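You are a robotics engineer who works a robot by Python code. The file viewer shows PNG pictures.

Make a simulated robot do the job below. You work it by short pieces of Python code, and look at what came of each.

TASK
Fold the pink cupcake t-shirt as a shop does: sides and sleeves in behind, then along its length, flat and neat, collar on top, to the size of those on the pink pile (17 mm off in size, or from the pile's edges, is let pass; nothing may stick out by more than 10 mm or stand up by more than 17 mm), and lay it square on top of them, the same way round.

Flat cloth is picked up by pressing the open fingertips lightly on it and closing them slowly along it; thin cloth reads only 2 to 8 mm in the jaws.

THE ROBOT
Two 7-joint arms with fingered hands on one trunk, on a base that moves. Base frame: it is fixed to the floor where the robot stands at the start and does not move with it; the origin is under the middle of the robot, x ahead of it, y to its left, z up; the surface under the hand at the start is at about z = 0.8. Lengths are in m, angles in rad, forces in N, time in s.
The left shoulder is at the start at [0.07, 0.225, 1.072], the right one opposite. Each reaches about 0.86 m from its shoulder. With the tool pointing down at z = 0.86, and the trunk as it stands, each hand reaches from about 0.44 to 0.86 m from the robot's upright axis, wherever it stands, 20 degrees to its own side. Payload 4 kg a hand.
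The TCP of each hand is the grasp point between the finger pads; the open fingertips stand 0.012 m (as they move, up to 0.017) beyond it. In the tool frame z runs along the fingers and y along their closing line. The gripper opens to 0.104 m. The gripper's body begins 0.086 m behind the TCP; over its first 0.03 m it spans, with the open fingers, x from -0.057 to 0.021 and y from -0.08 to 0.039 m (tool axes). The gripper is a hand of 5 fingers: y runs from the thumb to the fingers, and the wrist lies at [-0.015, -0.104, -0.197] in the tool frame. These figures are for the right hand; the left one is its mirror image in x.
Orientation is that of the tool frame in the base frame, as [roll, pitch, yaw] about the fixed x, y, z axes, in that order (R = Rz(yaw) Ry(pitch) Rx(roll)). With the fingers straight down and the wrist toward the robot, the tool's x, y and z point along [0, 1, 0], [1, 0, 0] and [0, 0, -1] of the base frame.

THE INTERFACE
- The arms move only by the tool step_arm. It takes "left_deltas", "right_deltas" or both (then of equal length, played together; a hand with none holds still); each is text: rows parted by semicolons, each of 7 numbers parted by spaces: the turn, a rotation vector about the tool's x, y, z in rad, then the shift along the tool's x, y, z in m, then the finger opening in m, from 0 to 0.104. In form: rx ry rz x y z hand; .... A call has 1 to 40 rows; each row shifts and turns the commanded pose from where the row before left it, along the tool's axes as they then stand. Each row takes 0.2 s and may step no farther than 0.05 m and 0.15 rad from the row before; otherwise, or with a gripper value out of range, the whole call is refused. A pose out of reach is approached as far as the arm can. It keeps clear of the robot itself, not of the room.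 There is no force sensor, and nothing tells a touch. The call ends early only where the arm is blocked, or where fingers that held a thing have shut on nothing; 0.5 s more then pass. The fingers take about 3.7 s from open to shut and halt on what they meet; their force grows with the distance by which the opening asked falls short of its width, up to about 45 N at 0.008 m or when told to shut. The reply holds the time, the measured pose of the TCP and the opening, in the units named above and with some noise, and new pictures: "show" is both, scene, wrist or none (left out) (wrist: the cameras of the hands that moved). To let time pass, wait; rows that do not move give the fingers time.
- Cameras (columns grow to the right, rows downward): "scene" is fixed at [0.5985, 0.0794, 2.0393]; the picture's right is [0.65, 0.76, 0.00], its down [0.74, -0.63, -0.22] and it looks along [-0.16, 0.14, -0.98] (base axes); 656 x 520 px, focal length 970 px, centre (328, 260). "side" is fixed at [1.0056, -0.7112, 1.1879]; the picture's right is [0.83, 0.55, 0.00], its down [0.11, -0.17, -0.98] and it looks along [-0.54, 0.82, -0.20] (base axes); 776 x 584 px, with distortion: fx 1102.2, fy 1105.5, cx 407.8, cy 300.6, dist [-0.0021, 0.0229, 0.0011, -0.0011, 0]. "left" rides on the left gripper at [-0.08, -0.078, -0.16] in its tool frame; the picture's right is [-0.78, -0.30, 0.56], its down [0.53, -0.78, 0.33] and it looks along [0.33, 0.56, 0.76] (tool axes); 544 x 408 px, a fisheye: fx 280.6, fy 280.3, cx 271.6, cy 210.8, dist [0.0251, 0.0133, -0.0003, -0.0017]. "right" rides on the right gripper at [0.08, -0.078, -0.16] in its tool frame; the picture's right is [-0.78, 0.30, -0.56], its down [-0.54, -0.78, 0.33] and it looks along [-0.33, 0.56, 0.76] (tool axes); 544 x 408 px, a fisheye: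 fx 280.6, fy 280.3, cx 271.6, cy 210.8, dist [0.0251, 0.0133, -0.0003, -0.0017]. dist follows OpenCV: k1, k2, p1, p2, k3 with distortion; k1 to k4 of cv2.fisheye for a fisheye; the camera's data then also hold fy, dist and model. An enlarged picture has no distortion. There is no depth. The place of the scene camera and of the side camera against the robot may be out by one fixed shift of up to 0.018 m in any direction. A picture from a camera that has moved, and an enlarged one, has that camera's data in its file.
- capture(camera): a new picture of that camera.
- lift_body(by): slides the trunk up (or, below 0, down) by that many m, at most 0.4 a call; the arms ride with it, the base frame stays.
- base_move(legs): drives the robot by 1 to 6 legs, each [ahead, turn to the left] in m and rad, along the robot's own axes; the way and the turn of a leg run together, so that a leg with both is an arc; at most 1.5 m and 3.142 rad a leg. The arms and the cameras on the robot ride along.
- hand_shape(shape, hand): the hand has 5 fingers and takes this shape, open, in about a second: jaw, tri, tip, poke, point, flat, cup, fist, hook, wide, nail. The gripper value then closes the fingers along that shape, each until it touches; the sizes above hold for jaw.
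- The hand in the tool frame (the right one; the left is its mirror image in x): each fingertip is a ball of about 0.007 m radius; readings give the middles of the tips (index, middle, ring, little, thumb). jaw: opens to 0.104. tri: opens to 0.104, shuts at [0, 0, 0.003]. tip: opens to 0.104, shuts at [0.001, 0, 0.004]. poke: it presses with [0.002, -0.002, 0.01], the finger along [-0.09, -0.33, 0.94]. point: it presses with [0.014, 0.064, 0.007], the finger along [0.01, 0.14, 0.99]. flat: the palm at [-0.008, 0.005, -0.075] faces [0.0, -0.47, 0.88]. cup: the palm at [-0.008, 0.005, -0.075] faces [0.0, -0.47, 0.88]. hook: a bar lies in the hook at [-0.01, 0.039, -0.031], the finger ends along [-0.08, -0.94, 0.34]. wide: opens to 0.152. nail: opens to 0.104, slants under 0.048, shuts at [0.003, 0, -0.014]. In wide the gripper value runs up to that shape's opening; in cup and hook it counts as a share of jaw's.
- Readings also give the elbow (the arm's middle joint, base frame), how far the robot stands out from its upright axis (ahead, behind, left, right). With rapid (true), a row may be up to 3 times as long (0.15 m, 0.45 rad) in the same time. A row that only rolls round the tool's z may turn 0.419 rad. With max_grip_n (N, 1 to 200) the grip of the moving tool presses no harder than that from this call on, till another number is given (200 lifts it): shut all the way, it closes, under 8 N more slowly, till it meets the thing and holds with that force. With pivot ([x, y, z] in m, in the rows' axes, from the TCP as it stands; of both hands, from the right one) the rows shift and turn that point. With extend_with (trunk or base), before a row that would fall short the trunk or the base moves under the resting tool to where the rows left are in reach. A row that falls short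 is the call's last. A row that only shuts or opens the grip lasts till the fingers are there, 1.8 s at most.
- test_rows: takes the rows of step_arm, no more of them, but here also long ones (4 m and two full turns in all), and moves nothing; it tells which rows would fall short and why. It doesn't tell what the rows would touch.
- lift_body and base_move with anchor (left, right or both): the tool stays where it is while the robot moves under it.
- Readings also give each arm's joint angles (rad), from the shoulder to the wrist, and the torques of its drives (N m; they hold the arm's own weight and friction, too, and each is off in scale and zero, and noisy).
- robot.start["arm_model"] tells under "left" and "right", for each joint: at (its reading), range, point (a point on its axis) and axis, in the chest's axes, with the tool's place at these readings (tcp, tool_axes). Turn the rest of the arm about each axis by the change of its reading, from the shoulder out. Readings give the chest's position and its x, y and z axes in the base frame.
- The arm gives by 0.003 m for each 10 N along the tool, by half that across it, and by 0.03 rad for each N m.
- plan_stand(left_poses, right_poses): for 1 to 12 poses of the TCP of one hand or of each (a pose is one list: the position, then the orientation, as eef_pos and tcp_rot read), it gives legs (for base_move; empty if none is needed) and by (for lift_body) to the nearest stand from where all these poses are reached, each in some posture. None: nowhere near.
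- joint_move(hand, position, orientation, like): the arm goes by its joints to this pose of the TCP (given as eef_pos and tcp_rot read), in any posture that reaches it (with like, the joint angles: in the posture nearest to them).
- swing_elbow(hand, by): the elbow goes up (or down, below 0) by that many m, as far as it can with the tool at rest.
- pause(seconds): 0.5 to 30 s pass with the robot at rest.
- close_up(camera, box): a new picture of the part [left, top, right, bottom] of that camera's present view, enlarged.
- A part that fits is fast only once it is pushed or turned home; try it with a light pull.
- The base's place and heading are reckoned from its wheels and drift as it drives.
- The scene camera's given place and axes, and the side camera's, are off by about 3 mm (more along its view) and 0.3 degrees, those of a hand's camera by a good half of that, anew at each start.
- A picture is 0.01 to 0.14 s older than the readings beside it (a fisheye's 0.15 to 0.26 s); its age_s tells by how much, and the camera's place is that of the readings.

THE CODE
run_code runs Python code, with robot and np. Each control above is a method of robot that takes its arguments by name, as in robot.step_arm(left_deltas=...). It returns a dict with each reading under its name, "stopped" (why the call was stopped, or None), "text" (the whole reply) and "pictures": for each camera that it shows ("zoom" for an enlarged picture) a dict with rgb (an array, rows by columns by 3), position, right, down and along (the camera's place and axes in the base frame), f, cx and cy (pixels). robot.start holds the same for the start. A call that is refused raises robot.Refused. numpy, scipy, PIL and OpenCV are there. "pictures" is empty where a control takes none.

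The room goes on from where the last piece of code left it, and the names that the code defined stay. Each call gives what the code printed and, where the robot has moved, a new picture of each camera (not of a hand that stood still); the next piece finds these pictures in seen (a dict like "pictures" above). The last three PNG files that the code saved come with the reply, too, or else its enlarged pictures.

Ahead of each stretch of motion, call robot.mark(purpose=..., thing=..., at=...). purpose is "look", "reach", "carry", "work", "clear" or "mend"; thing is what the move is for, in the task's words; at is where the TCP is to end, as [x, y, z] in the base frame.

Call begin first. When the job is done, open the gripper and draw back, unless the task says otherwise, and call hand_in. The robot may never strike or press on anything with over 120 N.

Request:
begin()

```text
The code runs in /workdir/runs/start0.
t: 0.0
left_eef_pos: [0.4328, 0.4312, 1.1156]
left_tcp_rot: [3.138, 0.0, 1.569]
left_opening: 0.1035
left_shape: jaw
left_fingertips: [[-0.0062, 0.0579, 0.003], [0.0106, 0.0588, 0.0045], [0.0276, 0.0599, 0.0004], [0.043, 0.0572, -0.0187], [-0.0007, -0.0592, 0.0014]]
left_joint angles: [0.222, 1.854, 0.346, 1.855, 1.792, -1.408, 0.374]
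left_joint torques: [6.6, 12.97, 7.08, -2.21, -0.19, 0.81, 0.02]
left_elbow: [0.067, 0.54, 1.172]
right_eef_pos: [0.5923, -0.0453, 1.07]
right_tcp_rot: [-3.142, 0.0, 1.571]
right_opening: 0.1038
right_shape: jaw
right_fingertips: [[0.006, 0.0582, 0.0031], [-0.0117, 0.0587, 0.0036], [-0.0279, 0.0593, 0.0001], [-0.0423, 0.0578, -0.0193], [0.0003, -0.0591, 0.0019]]
right_joint angles: [1.763, 0.354, -1.225, 1.531, -2.005, 1.716, -2.073]
right_joint torques: [20.23, 1.45, 5.38, -0.13, -0.59, -0.19, -0.04]
right_elbow: [0.379, -0.322, 1.139]
trunk travel left (down, up): [-0.567, 0.373]
robot x, y, heading: [-0.002, 0.0033, -0.001]
stands out: [0.67, 0.27, 0.61, 0.4]
chest position: [0.0002, 0.0002, 1.0722]
chest axes: [[1.0, 0.0, -0.0002], [0.0, 1.0, -0.0002], [0.0002, 0.0002, 1.0]]
at 0 s; pictures: scene, right, left, side
```

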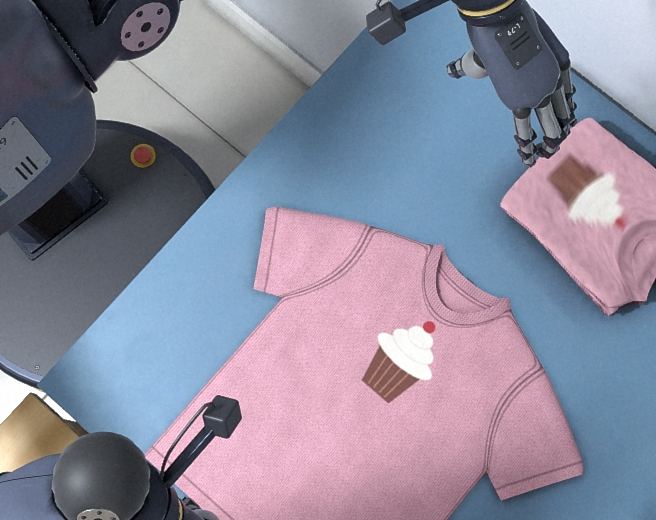

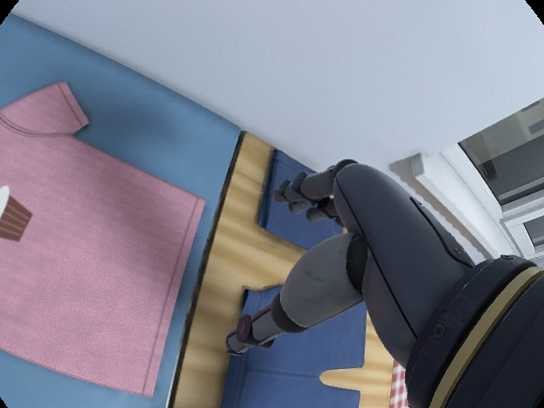

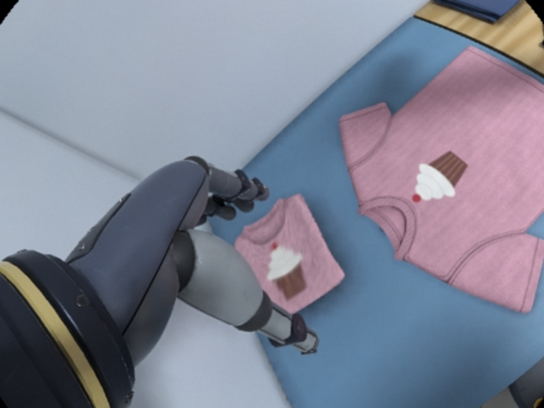

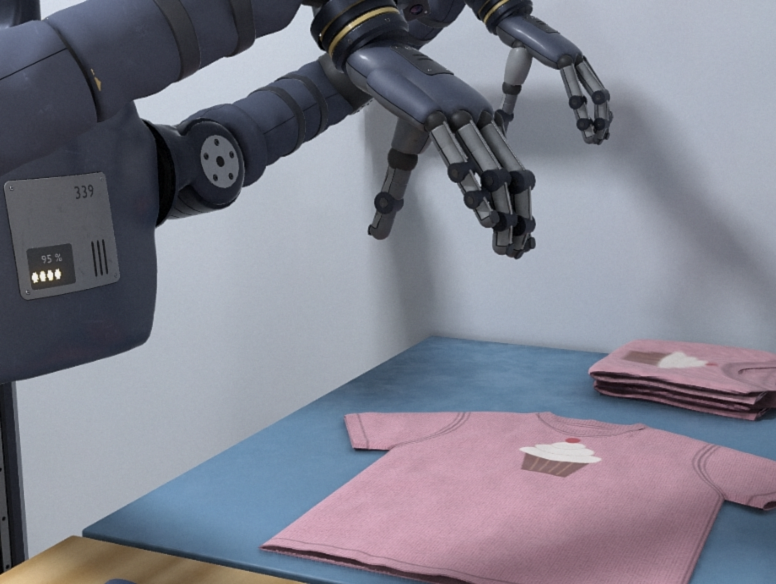

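```python
import numpy as np, cv2, json
from PIL import Image
S=robot.start
print(S.keys())
for k,v in S['pictures'].items():
    print(k,{a:(b if a!='rgb' else b.shape) for a,b in v.items()})
print(json.dumps(S['arm_model'],default=lambda o:o.tolist())[:4000])
for k,v in S['pictures'].items():
    Image.fromarray(v['rgb']).resize((v['rgb'].shape[1]*2,v['rgb'].shape[0]*2),Image.LANCZOS).save(f'{k}0.png')
import os; print(os.getcwd(), os.listdir('.'))
```

```text
dict_keys(['stopped', 'text', 't', 'left_eef_pos', 'left_tcp_rot', 'left_opening', 'left_shape', 'left_fingertips', 'left_joint angles', 'left_joint torques', 'left_elbow', 'right_eef_pos', 'right_tcp_rot', 'right_opening', 'right_shape', 'right_fingertips', 'right_joint angles', 'right_joint torques', 'right_elbow', 'trunk travel left (down, up)', 'robot x, y, heading', 'stands out', 'chest position', 'chest axes', 'pictures', 'arm_model'])
scene {'position': array([0.5985, 0.0794, 2.0393]), 'right': array([0.6476, 0.7619, 0.    ]), 'down': array([ 0.7441, -0.6325, -0.2151]), 'along': array([-0.1639,  0.1393, -0.9766]), 'f': 970.3, 'cx': 328.0, 'cy': 260.0, 'age_s': 0.024, 'rgb': (520, 656, 3)}
right {'position': array([0.5156, 0.0347, 1.2306]), 'right': array([ 0.2972, -0.7761,  0.5561]), 'down': array([-0.7764, -0.5355, -0.3325]), 'along': array([ 0.5558, -0.3329, -0.7617]), 'f': 280.6, 'cx': 271.6, 'cy': 210.8, 'fy': 280.3, 'dist': array([ 0.0251,  0.0133, -0.0003, -0.0017]), 'model': 'fisheye', 'age_s': 0.207, 'rgb': (408, 544, 3)}
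left {'position': array([0.3539, 0.3518, 1.274 ]), 'right': array([-0.2948, -0.7757, -0.558 ]), 'down': array([-0.7754,  0.5354, -0.3346]), 'along': array([ 0.5583,  0.3341, -0.7594]), 'f': 280.6, 'cx': 271.6, 'cy': 210.8, 'fy': 280.3, 'dist': array([ 0.0251,  0.0133, -0.0003, -0.0017]), 'model': 'fisheye', 'age_s': 0.245, 'rgb': (408, 544, 3)}
side {'position': array([ 1.0056, -0.7112,  1.1879]), 'right': array([0.8347, 0.5507, 0.    ]), 'down': array([ 0.1129, -0.1711, -0.9788]), 'along': array([-0.539,  0.817, -0.205]), 'f': 1102.2, 'cx': 407.8, 'cy': 300.6, 'fy': 1105.5, 'dist': array([-0.0021,  0.0229,  0.0011, -0.0011,  0.    ]), 'model': 'radial', 'age_s': 0.044, 'rgb': (584, 776, 3)}
{"left": {"at": [0.22201, 1.85284, 0.34488, 1.85616, 1.79263, -1.40761, 0.3735], "range": [[-1.15192, 2.96706], [-0.40143, 2.56563], [-2.56563, 2.56563], [0.03491, 2.51327], [-2.86234, 2.86234], [-2.00713, 2.00713], [-3.00197, 3.00197]], "point": [[0.0698, 0.1548, 0.0001], [0.0698, 0.2248, 0.0001], [0.0638, 0.3199, 0.027], [0.0665, 0.5399, 0.1003], [0.1524, 0.522, 0.1507], [0.3272, 0.446, 0.2406], [0.3605, 0.4459, 0.1968]], "axis": [[0.0, -1.0, -0.0002], [0.9754, 0.0, 0.2203], [0.0613, -0.9604, -0.2717], [0.5289, 0.2621, -0.8072], [-0.8295, 0.3607, -0.4264], [-0.2913, -0.9308, -0.2207], [-0.6049, 0.0005, 0.7963]], "slides": [false, false, false, false, false, false, false], "tcp": [0.4324, 0.4309, 0.0438], "tool_axes": [[0.0009, 1.0, 0.0], [1.0, -0.0009, 0.0039], [0.0039, 0.0, -1.0]]}, "right": {"at": [1.76331, 0.35448, -1.2247, 1.53065, -2.00556, 1.71618, -2.07275], "range": [[-1.15192, 2.96706], [-0.40143, 2.56563], [-2.56563, 2.56563], [0.03491, 2.51327], [-2.86234, 2.86234], [-2.00713, 2.00713], [-3.00197, 3.00197]], "point": [[0.0698, -0.1552, 0.0001], [0.0698, -0.2252, 0.0], [0.161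, -0.2595, 0.0178], [0.3787, -0.3221, 0.0672], [0.4259, -0.2437, 0.1104], [0.4875, -0.0608, 0.1952], [0.5206, -0.0608, 0.1513]], "axis": [[0.0, -1.0, -0.0002], [0.1915, 0.0002, -0.9815], [0.9204, -0.3472, 0.1796], [-0.2957, -0.3183, 0.9007], [0.2923, 0.8675, 0.4025], [-0.7003, 0.4808, -0.5276], [0.602, 0.0007, -0.7985]], "slides": [false, false, false, false, false, false, false], "tcp": [0.592, -0.0457, -0.002], "tool_axes": [[-0.0008, 1.0, 0.0002], [1.0, 0.0008, 0.0003], [0.0003, 0.0002, -1.0]]}}
/workdir/runs/start0 ['now.json', '.link', 'left0.png', '.new', '.mark', 'side0.png', '.shown', 'right0.png', 'scene0.png', 'printed.txt', 'pics']
at 0 s; pictures: right0.png, left0.png, side0.png
```

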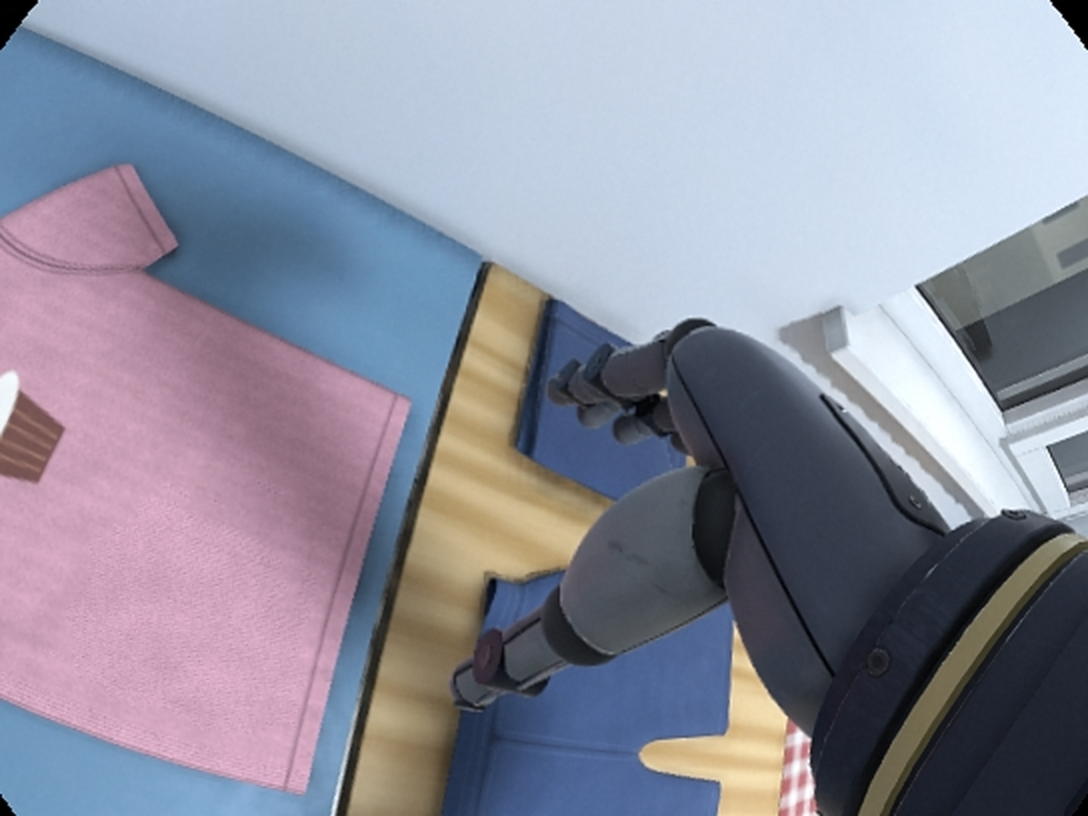

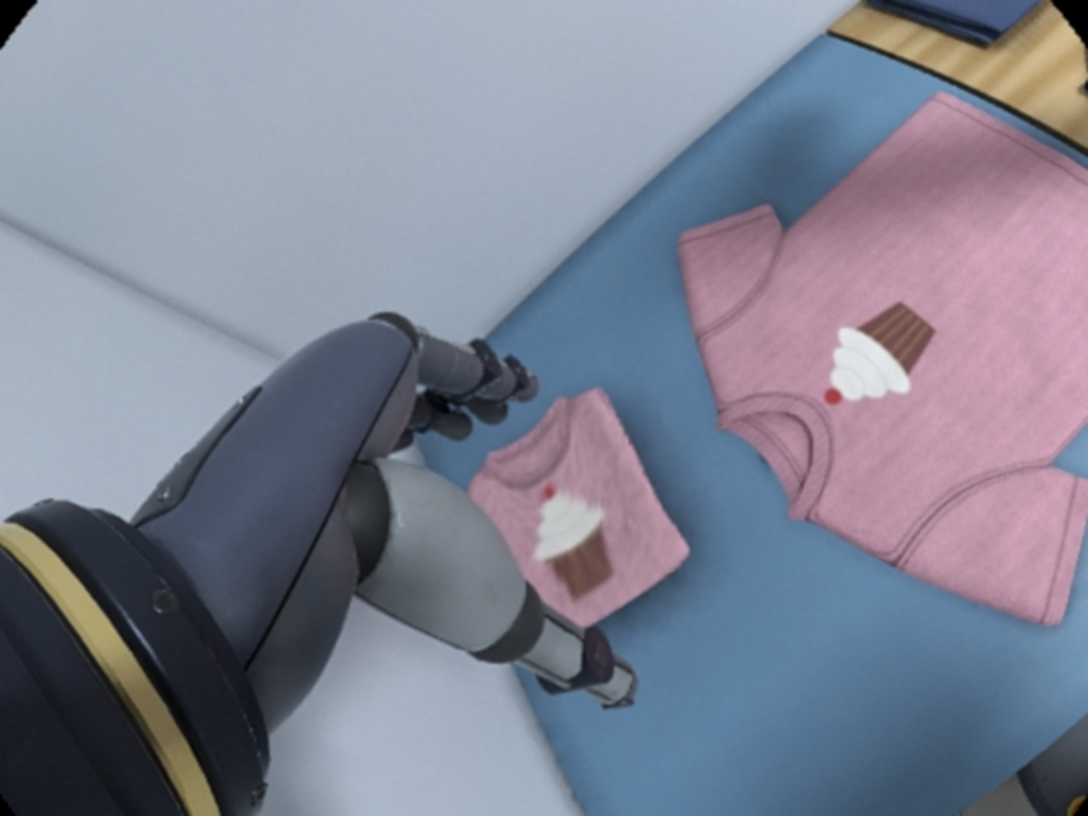

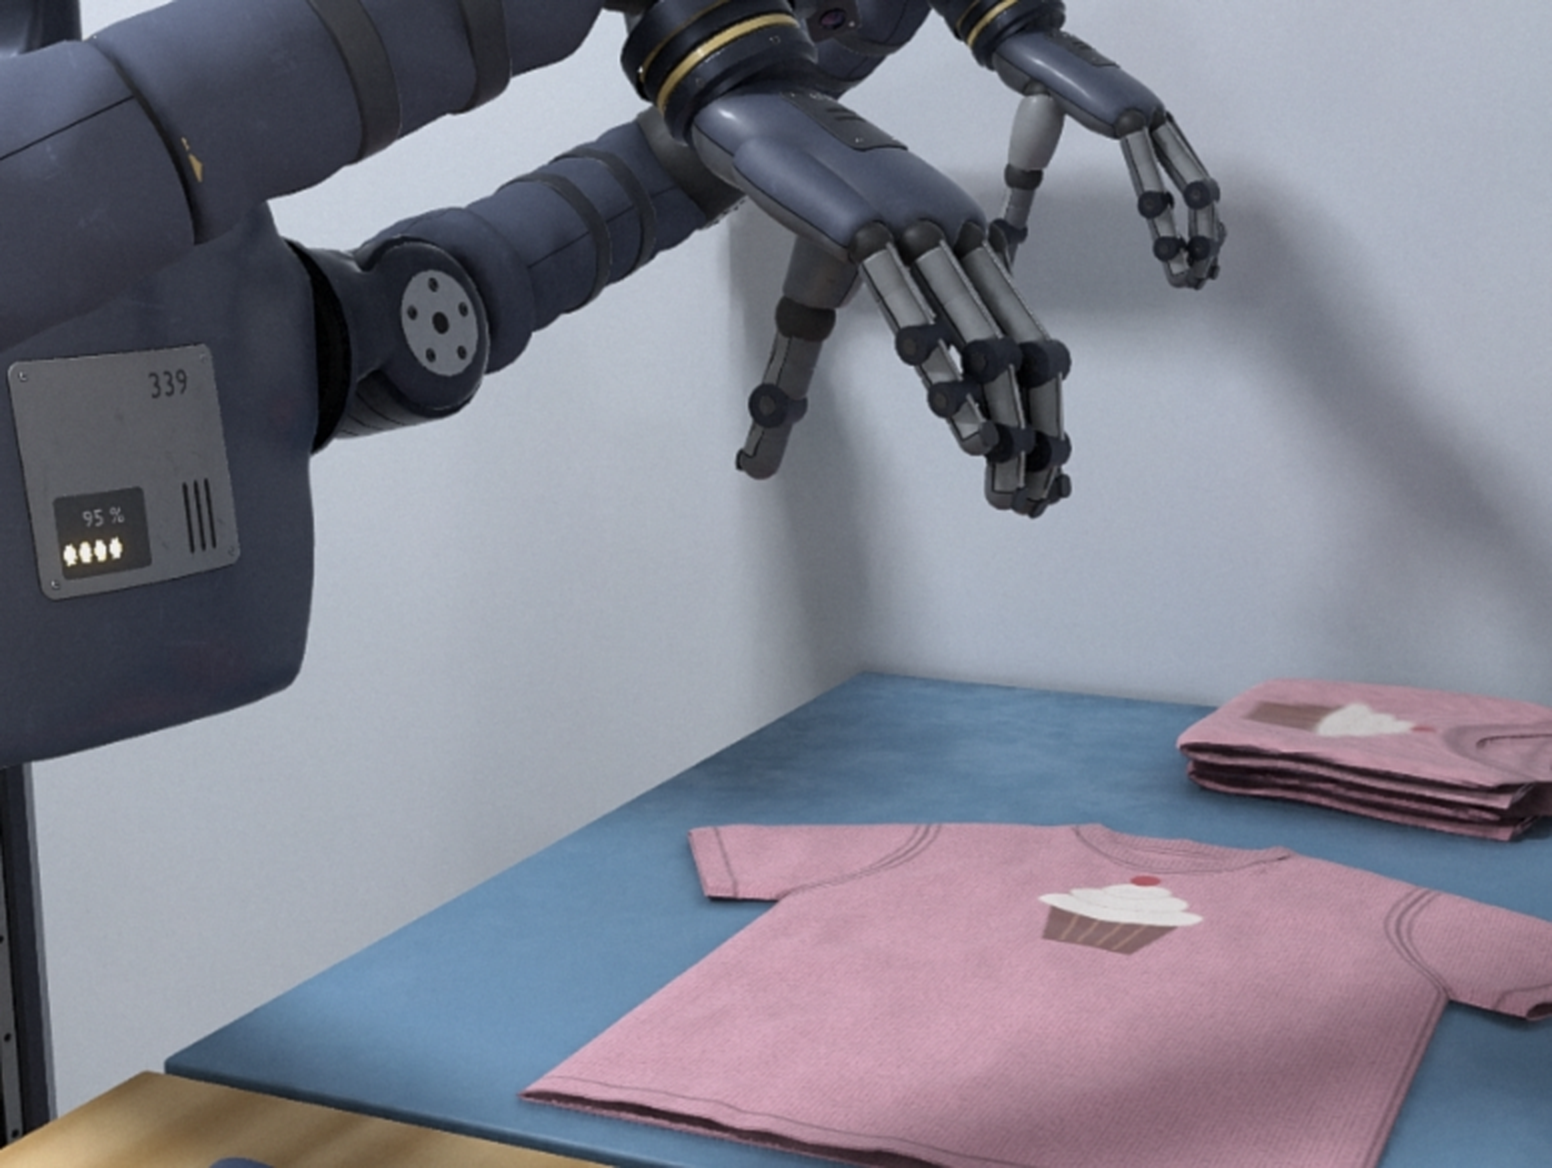

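```python
def proj(c,P):
    P=np.asarray(P,float); d=P-c['position']
    x=d@c['right']; y=d@c['down']; z=d@c['along']
    f=c['f']; fy=c.get('fy',f); m=c.get('model',None)
    if m=='fisheye':
        r=np.hypot(x,y); th=np.arctan2(r,z); k=c['dist']
        td=th*(1+k[0]*th**2+k[1]*th**4+k[2]*th**6+k[3]*th**8)
        s=td/np.maximum(r,1e-9); u=x*s; v=y*s
    elif m=='radial':
        a=x/z;b=y/z;k1,k2,p1,p2,k3=c['dist'];r2=a*a+b*b
        g=1+k1*r2+k2*r2**2+k3*r2**3
        u=a*g+2*p1*a*b+p2*(r2+2*a*a); v=b*g+p1*(r2+2*b*b)+2*p2*a*b
    else:
        u=x/z;v=y/z
    return np.stack([c['cx']+f*u,c['cy']+fy*v],-1)
def ray(c,uv):
    f=c['f']; fy=c.get('fy',f); m=c.get('model',None)
    u=(uv[0]-c['cx'])/f; v=(uv[1]-c['cy'])/fy
    if m=='fisheye':
        td=np.hypot(u,v); th=td; k=c['dist']
        for _ in range(30): th=td/(1+k[0]*th**2+k[1]*th**4+k[2]*th**6+k[3]*th**8)
        d=np.array([u/td*np.sin(th),v/td*np.sin(th),np.cos(th)])
    elif m=='radial':
        p=cv2.undistortPoints(np.array([[[u,v]]]),np.eye(3),np.array(c['dist']))[0,0]; d=np.array([p[0],p[1],1])
    else: d=np.array([u,v,1.])
    d=d[0]*c['right']+d[1]*c['down']+d[2]*c['along']
    return d/np.linalg.norm(d)
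def onz(c,uv,z=0.8):
    d=ray(c,uv); return c['position']+d*(z-c['position'][2])/d[2]
def tri(obs):
    A=np.zeros((3,3));b=np.zeros(3)
    for c,uv in obs:
        d=ray(c,uv);M=np.eye(3)-np.outer(d,d);A+=M;b+=M@c['position']
    p=np.linalg.solve(A,b)
    return p,[np.round(proj(c,p)-uv,1) for c,uv in obs]
def ortho(c,z=0.8,xr=(0.2,1.1),yr=(-0.4,0.8),res=0.001,grid=0.05,name=None):
    # picture: up = +x, left = +y
    xs=np.arange(xr[1],xr[0],-res); ys=np.arange(yr[1],yr[0],-res)
    X,Y=np.meshgrid(xs,ys,indexing='ij')
    P=np.stack([X,Y,np.full_like(X,z)],-1)
    uv=proj(c,P).astype(np.float32)
    im=cv2.remap(c['rgb'],uv[...,0],uv[...,1],cv2.INTER_CUBIC)
    im[((P-c['position'])@c['along'])<0.02]=0
    im=np.ascontiguousarray(im)
    if grid:
        ov=im.copy()
        for x in np.arange(np.ceil(xr[0]/grid)*grid,xr[1],grid):
            r=int(round((xr[1]-x)/res)); cv2.line(ov,(0,r),(im.shape[1],r),(255,255,0),1)
        for y in np.arange(np.ceil(yr[0]/grid)*grid,yr[1],grid):
            q=int(round((yr[1]-y)/res)); cv2.line(ov,(q,0),(q,im.shape[0]),(255,255,0),1)
        im=cv2.addWeighted(im,0.75,ov,0.25,0)
        for x in np.arange(np.ceil(xr[0]/grid)*grid,xr[1],grid):
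            r=int(round((xr[1]-x)/res)); cv2.putText(im,f'{x:.2f}',(2,r-2),0,0.4,(255,255,0),1)
        for y in np.arange(np.ceil(yr[0]/grid)*grid,yr[1],grid):
            q=int(round((yr[1]-y)/res)); cv2.putText(im,f'{y:.2f}',(q+2,12),0,0.4,(255,255,0),1)
    if name: Image.fromarray(im).save(name)
    return im
P0=S['pictures']
for k in ['scene','left','right']: ortho(P0[k],name=f'o_{k}.png')
```

```text
at 0 s; pictures: o_scene.png, o_left.png, o_right.png
```

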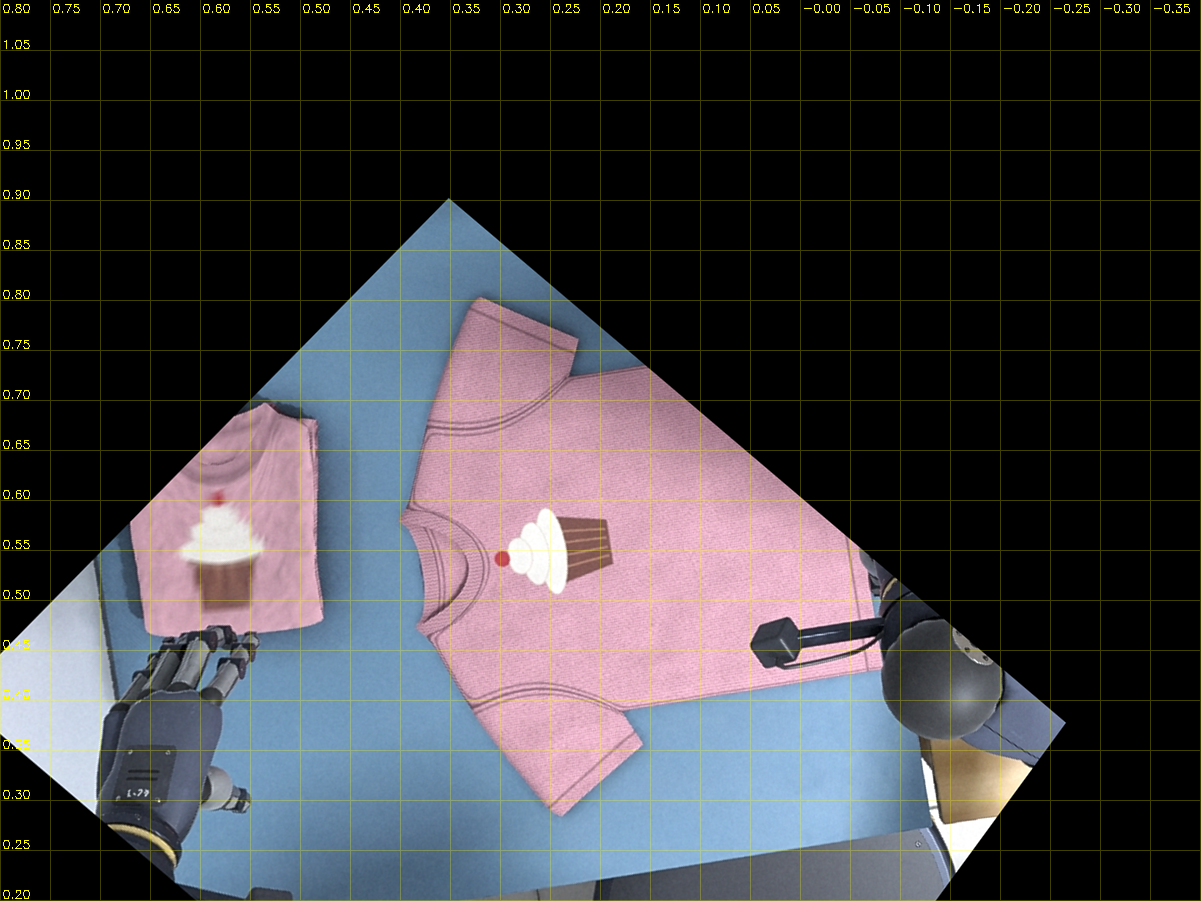

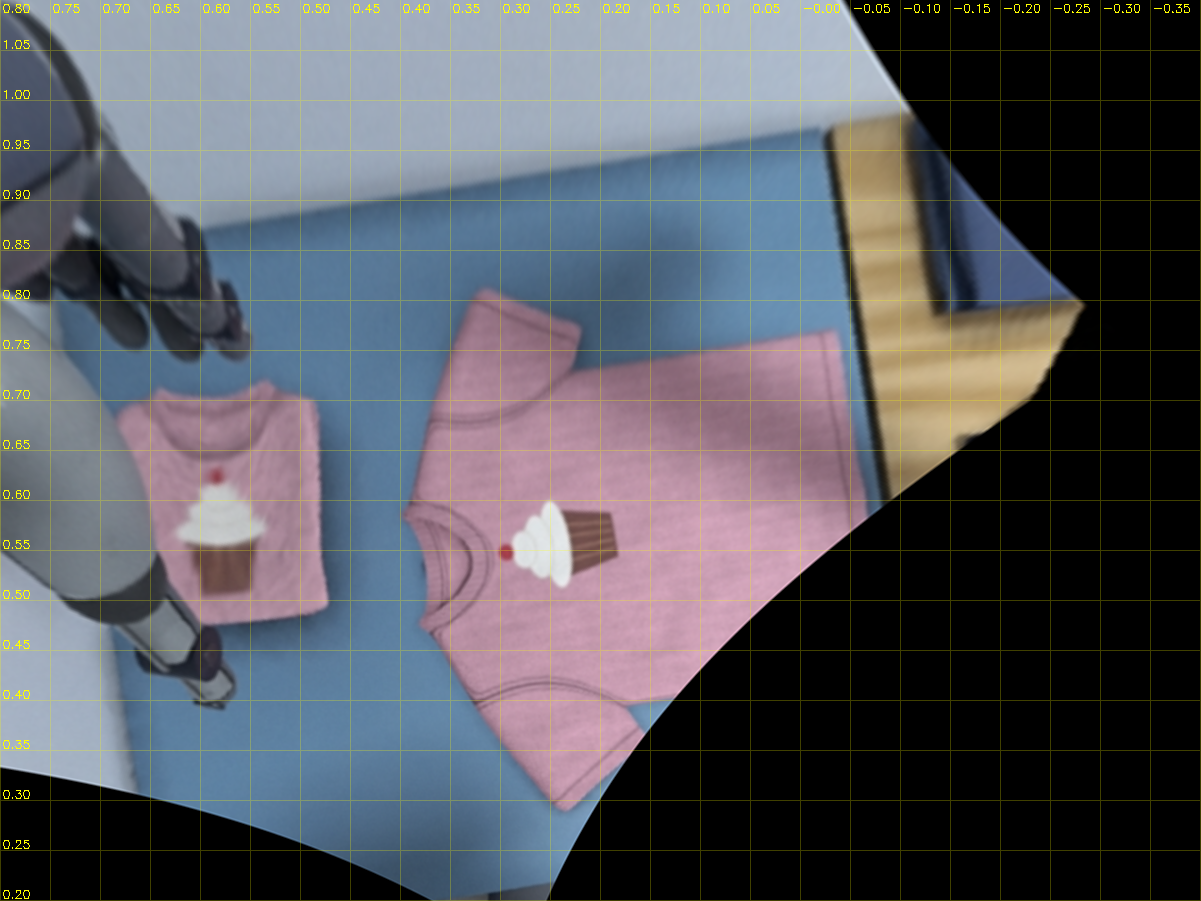

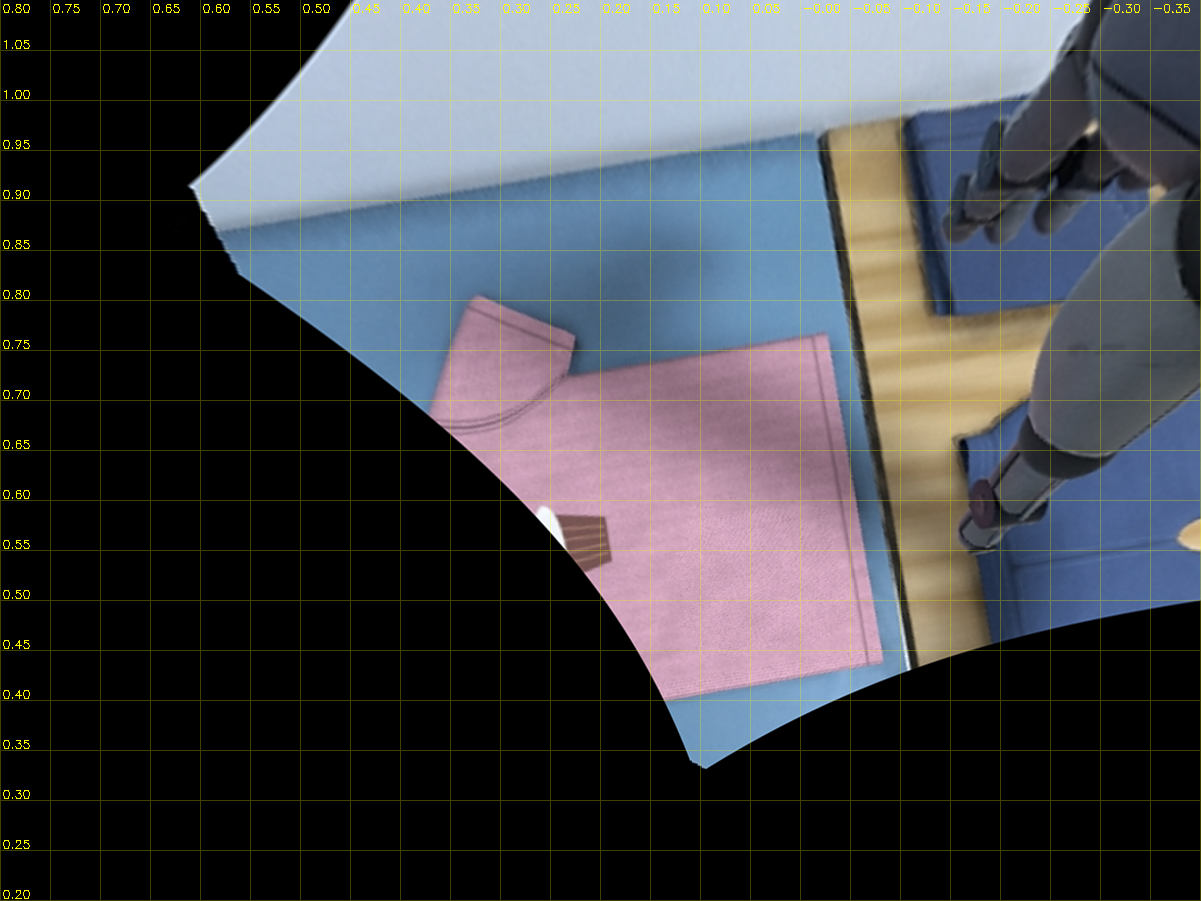

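```python
import time; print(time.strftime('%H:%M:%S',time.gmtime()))
Z={}
Z['pile_scene']=robot.close_up(camera='scene',box=[456,100,656,330])['pictures']['zoom']
Z['pile_side']=robot.close_up(camera='side',box=[570,310,776,450])['pictures']['zoom']
Z['pile_left']=robot.close_up(camera='left',box=[215,175,365,335])['pictures']['zoom']
for k,v in Z.items(): print(k,{a:(b if a!='rgb' else b.shape) for a,b in v.items()})
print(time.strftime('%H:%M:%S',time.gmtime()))
```

```text
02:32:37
pile_scene {'position': array([0.5985, 0.0794, 2.0393]), 'right': array([0.6476, 0.7619, 0.    ]), 'down': array([ 0.7441, -0.6325, -0.2151]), 'along': array([-0.1639,  0.1393, -0.9766]), 'f': 2193.8, 'cx': -85.6, 'cy': 361.7, 'age_s': 0.024, 'rgb': (520, 656, 3)}
pile_side {'position': array([ 1.0056, -0.7112,  1.1879]), 'right': array([0.8347, 0.5507, 0.    ]), 'down': array([ 0.1129, -0.1711, -0.9788]), 'along': array([-0.539,  0.817, -0.205]), 'f': 4145.7, 'cx': -610.4, 'cy': -5.9, 'age_s': 0.044, 'rgb': (584, 776, 3)}
pile_left {'position': array([0.3539, 0.3518, 1.274 ]), 'right': array([-0.2948, -0.7757, -0.558 ]), 'down': array([-0.7754,  0.5354, -0.3346]), 'along': array([ 0.5583,  0.3341, -0.7594]), 'f': 873.7, 'cx': 206.2, 'cy': 115.9, 'age_s': 0.245, 'rgb': (544, 544, 3)}
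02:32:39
at 0 s; pictures: 002_zoom.png, 003_zoom.png, 004_zoom.png
```

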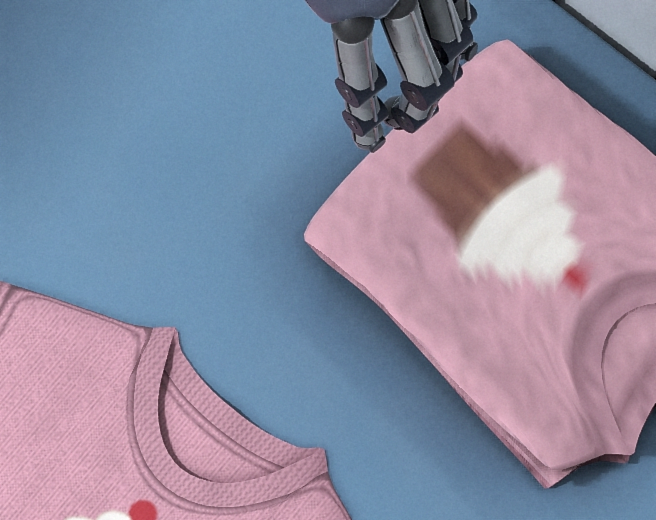

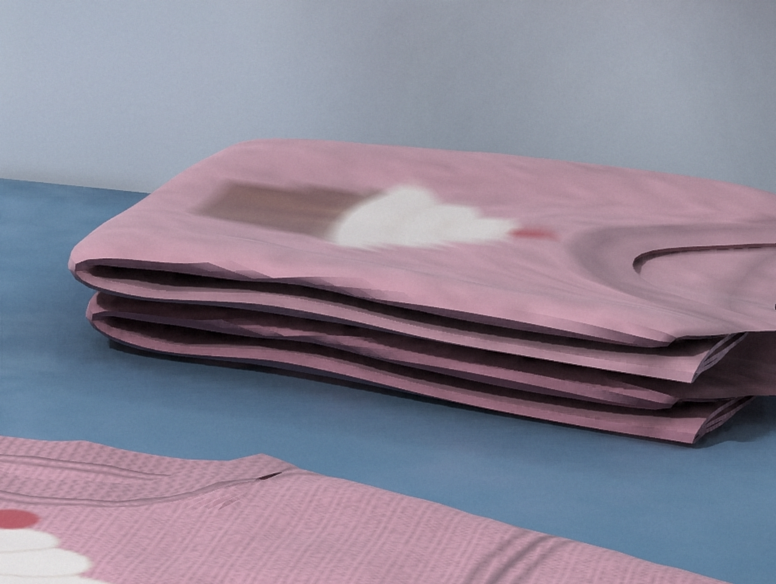

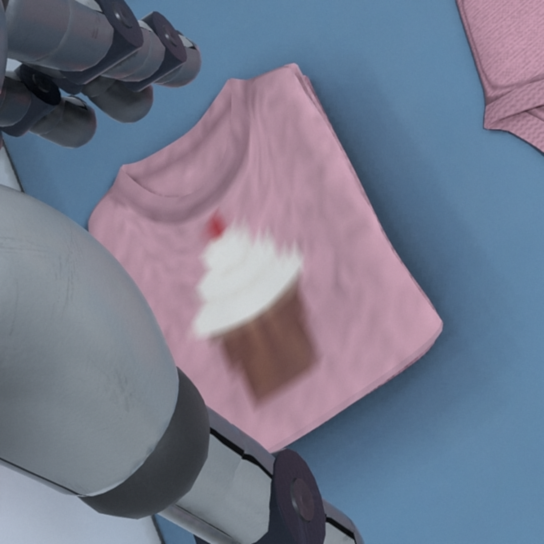

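```python
Z['cup_left']=robot.close_up(camera='left',box=[330,30,544,320])['pictures']['zoom']
Z['cup_right']=robot.close_up(camera='right',box=[0,70,230,300])['pictures']['zoom']
Z['hem_side']=robot.close_up(camera='side',box=[240,384,776,584])['pictures']['zoom']
for k,v in Z.items(): print(k,{a:(b if a!='rgb' else b.shape) for a,b in v.items()})
```

```text
pile_scene {'position': array([0.5985, 0.0794, 2.0393]), 'right': array([0.6476, 0.7619, 0.    ]), 'down': array([ 0.7441, -0.6325, -0.2151]), 'along': array([-0.1639,  0.1393, -0.9766]), 'f': 2193.8, 'cx': -85.6, 'cy': 361.7, 'age_s': 0.024, 'rgb': (520, 656, 3)}
pile_side {'position': array([ 1.0056, -0.7112,  1.1879]), 'right': array([0.8347, 0.5507, 0.    ]), 'down': array([ 0.1129, -0.1711, -0.9788]), 'along': array([-0.539,  0.817, -0.205]), 'f': 4145.7, 'cx': -610.4, 'cy': -5.9, 'age_s': 0.044, 'rgb': (584, 776, 3)}
pile_left {'position': array([0.3539, 0.3518, 1.274 ]), 'right': array([-0.2948, -0.7757, -0.558 ]), 'down': array([-0.7754,  0.5354, -0.3346]), 'along': array([ 0.5583,  0.3341, -0.7594]), 'f': 873.7, 'cx': 206.2, 'cy': 115.9, 'age_s': 0.245, 'rgb': (544, 544, 3)}
cup_left {'position': array([0.3539, 0.3518, 1.274 ]), 'right': array([-0.2948, -0.7757, -0.558 ]), 'down': array([-0.7754,  0.5354, -0.3346]), 'along': array([ 0.5583,  0.3341, -0.7594]), 'f': 317.2, 'cx': -30.2, 'cy': 356.3, 'age_s': 0.245, 'rgb': (544, 544, 3)}
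cup_right {'position': array([0.5156, 0.0347, 1.2306]), 'right': array([ 0.2972, -0.7761,  0.5561]), 'down': array([-0.7764, -0.5355, -0.3325]), 'along': array([ 0.5558, -0.3329, -0.7617]), 'f': 391.3, 'cx': 602.3, 'cy': 336.1, 'age_s': 0.207, 'rgb': (544, 544, 3)}
hem_side {'position': array([ 1.0056, -0.7112,  1.1879]), 'right': array([0.8347, 0.5507, 0.    ]), 'down': array([ 0.1129, -0.1711, -0.9788]), 'along': array([-0.539,  0.817, -0.205]), 'f': 1595.3, 'cx': 242.6, 'cy': 139.0, 'age_s': 0.044, 'rgb': (584, 776, 3)}
at 0 s; pictures: 005_zoom.png, 006_zoom.png, 007_zoom.png
```

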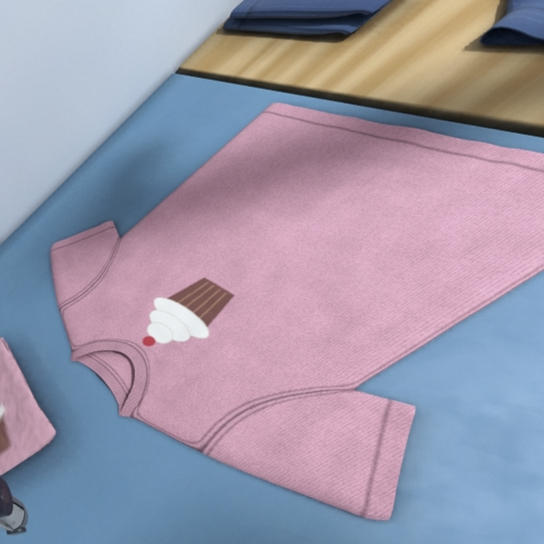

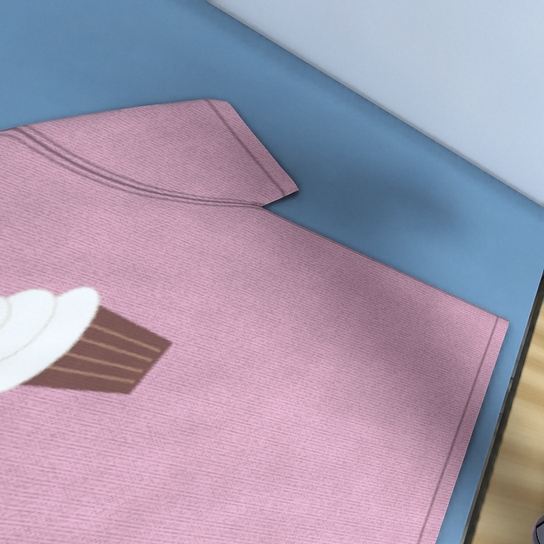

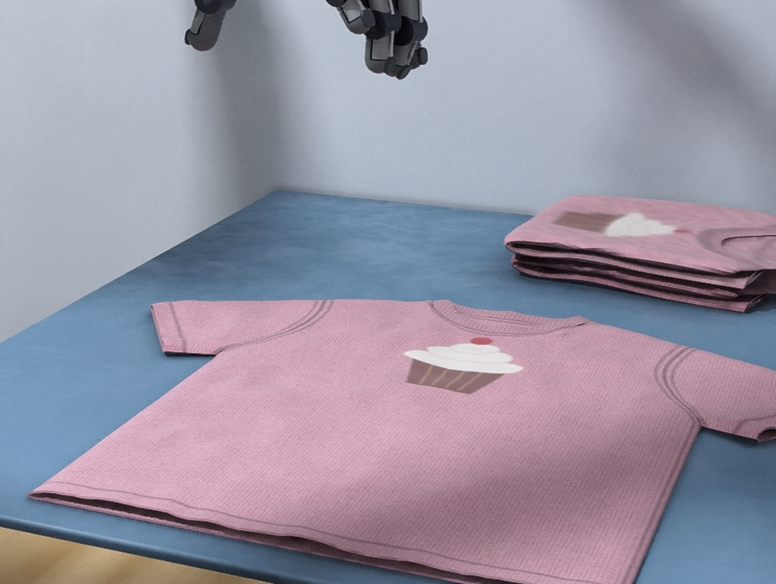

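```python
def zoom_at(cam,P,half,ref=None):
    c=(ref or P0)[cam]; H,W=c['rgb'].shape[:2]
    u,v=proj(c,np.array(P))
    hw=half; hh=half*H/W if cam in('scene','side') else half
    l=int(np.clip(u-hw,0,W-2*hw)); t=int(np.clip(v-hh,0,H-2*hh))
    return robot.close_up(camera=cam,box=[l,t,int(l+2*hw),int(t+2*hh)])['pictures']['zoom']
ZC={}
for cam,h in [('scene',60),('side',70),('left',45),('right',45)]:
    ZC[cam]=zoom_at(cam,[0.555,0.24,0.805],h)
ims=[ortho(ZC[k],z=0.806,xr=(0.48,0.63),yr=(0.17,0.32),res=0.00025,grid=0.01) for k in ['scene','side','left','right']]
Image.fromarray(np.vstack([np.hstack(ims[:2]),np.hstack(ims[2:])])).save('a.png')
```

```text
at 0 s; pictures: a.png
```

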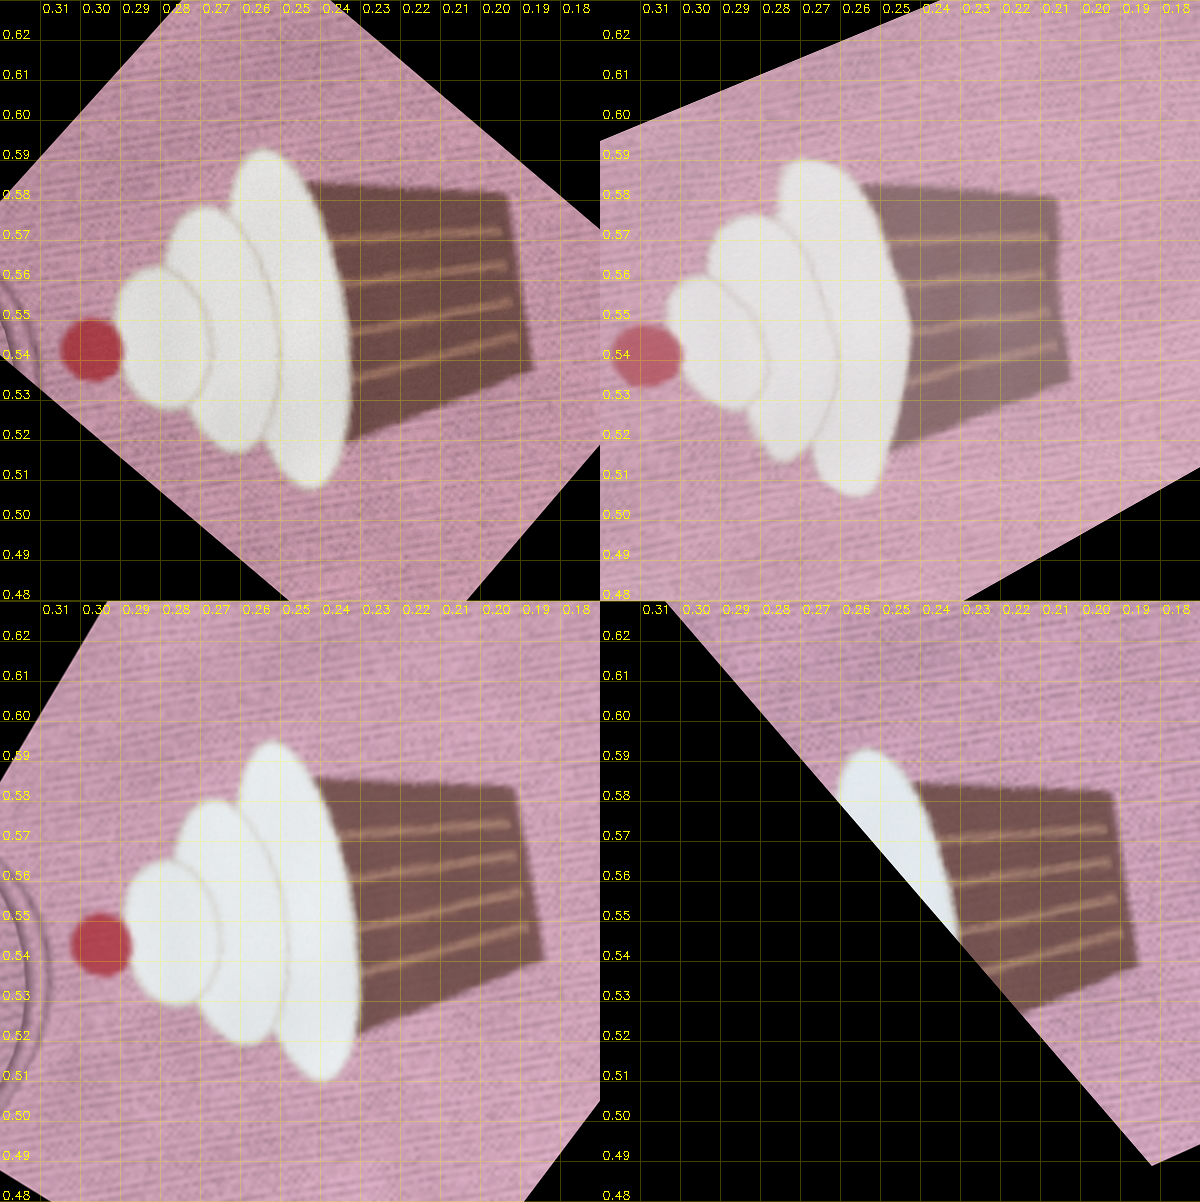

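```python
Z['collar_scene']=robot.close_up(camera='scene',box=[340,200,600,406])['pictures']['zoom']
ims=[ortho(Z['collar_scene'],z=0.806,xr=(0.38,0.72),yr=(0.24,0.44),res=0.0004,grid=0.02)]
Z['hem_right']=robot.close_up(camera='right',box=[100,170,270,408])['pictures']['zoom']
ims.append(ortho(Z['hem_right'],z=0.804,xr=(0.42,0.79),yr=(-0.13,0.07),res=0.0004,grid=0.02))
h=max(i.shape[0] for i in ims)
Image.fromarray(np.hstack([np.pad(i,((0,h-i.shape[0]),(0,0),(0,0))) for i in ims])).save('a.png')
ims=[ortho(Z[k],z=0.834,xr=(0.44,0.73),yr=(0.44,0.70),res=0.0004,grid=0.02) for k in ['pile_scene','pile_left']]
Image.fromarray(np.hstack(ims)).save('b.png')
# pile points
for n,obs in {'cherry':[('pile_scene',(574,277)),('pile_left',(216,226)),('pile_side',(533,233))],
 'nearR':[('pile_scene',(305,237)),('pile_left',(442,326)),('pile_side',(70,264))],
 'collarR':[('pile_scene',(633,455)),('pile_left',(230,80))],
 'shoulderR':[('pile_scene',(552,469)),('pile_side',(672,343))],
 'hemR':[('pile_scene',(549,488)),('pile_left',(296,64)),('pile_side',(695,382))],
 'nearL':[('pile_scene',(506,41)),('pile_side',(245,141))]}.items():
    print(n,tri([(Z[k],np.array(uv,float)) for k,uv in obs]))
```

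```text
cherry (array([0.60164483, 0.56541801, 0.83891108]), [array([-0.6,  1.8]), array([-3.3, -0.3]), array([-5. ,  2.4])])
nearR (array([0.48517969, 0.46660316, 0.83407496]), [array([-1.5,  1.8]), array([-5. , -0.6]), array([-5.2,  1.3])])
collarR (array([0.69679797, 0.52399322, 0.82609429]), [array([-1.3,  1. ]), array([-1.1,  0.6])])
shoulderR (array([0.672749  , 0.48167147, 0.83551105]), [array([0.3, 0.2]), array([-0.8,  0.1])])
hemR (array([0.67990577, 0.47750633, 0.82451946]), [array([ 1.2, -1.2]), array([-1.4, -2.3]), array([-6. ,  4.3])])
nearL (array([0.47542373, 0.63557862, 0.83846963]), [array([2.5, 1.1]), array([-4.7,  0.2])])
at 0 s; pictures: a.png, b.png
```

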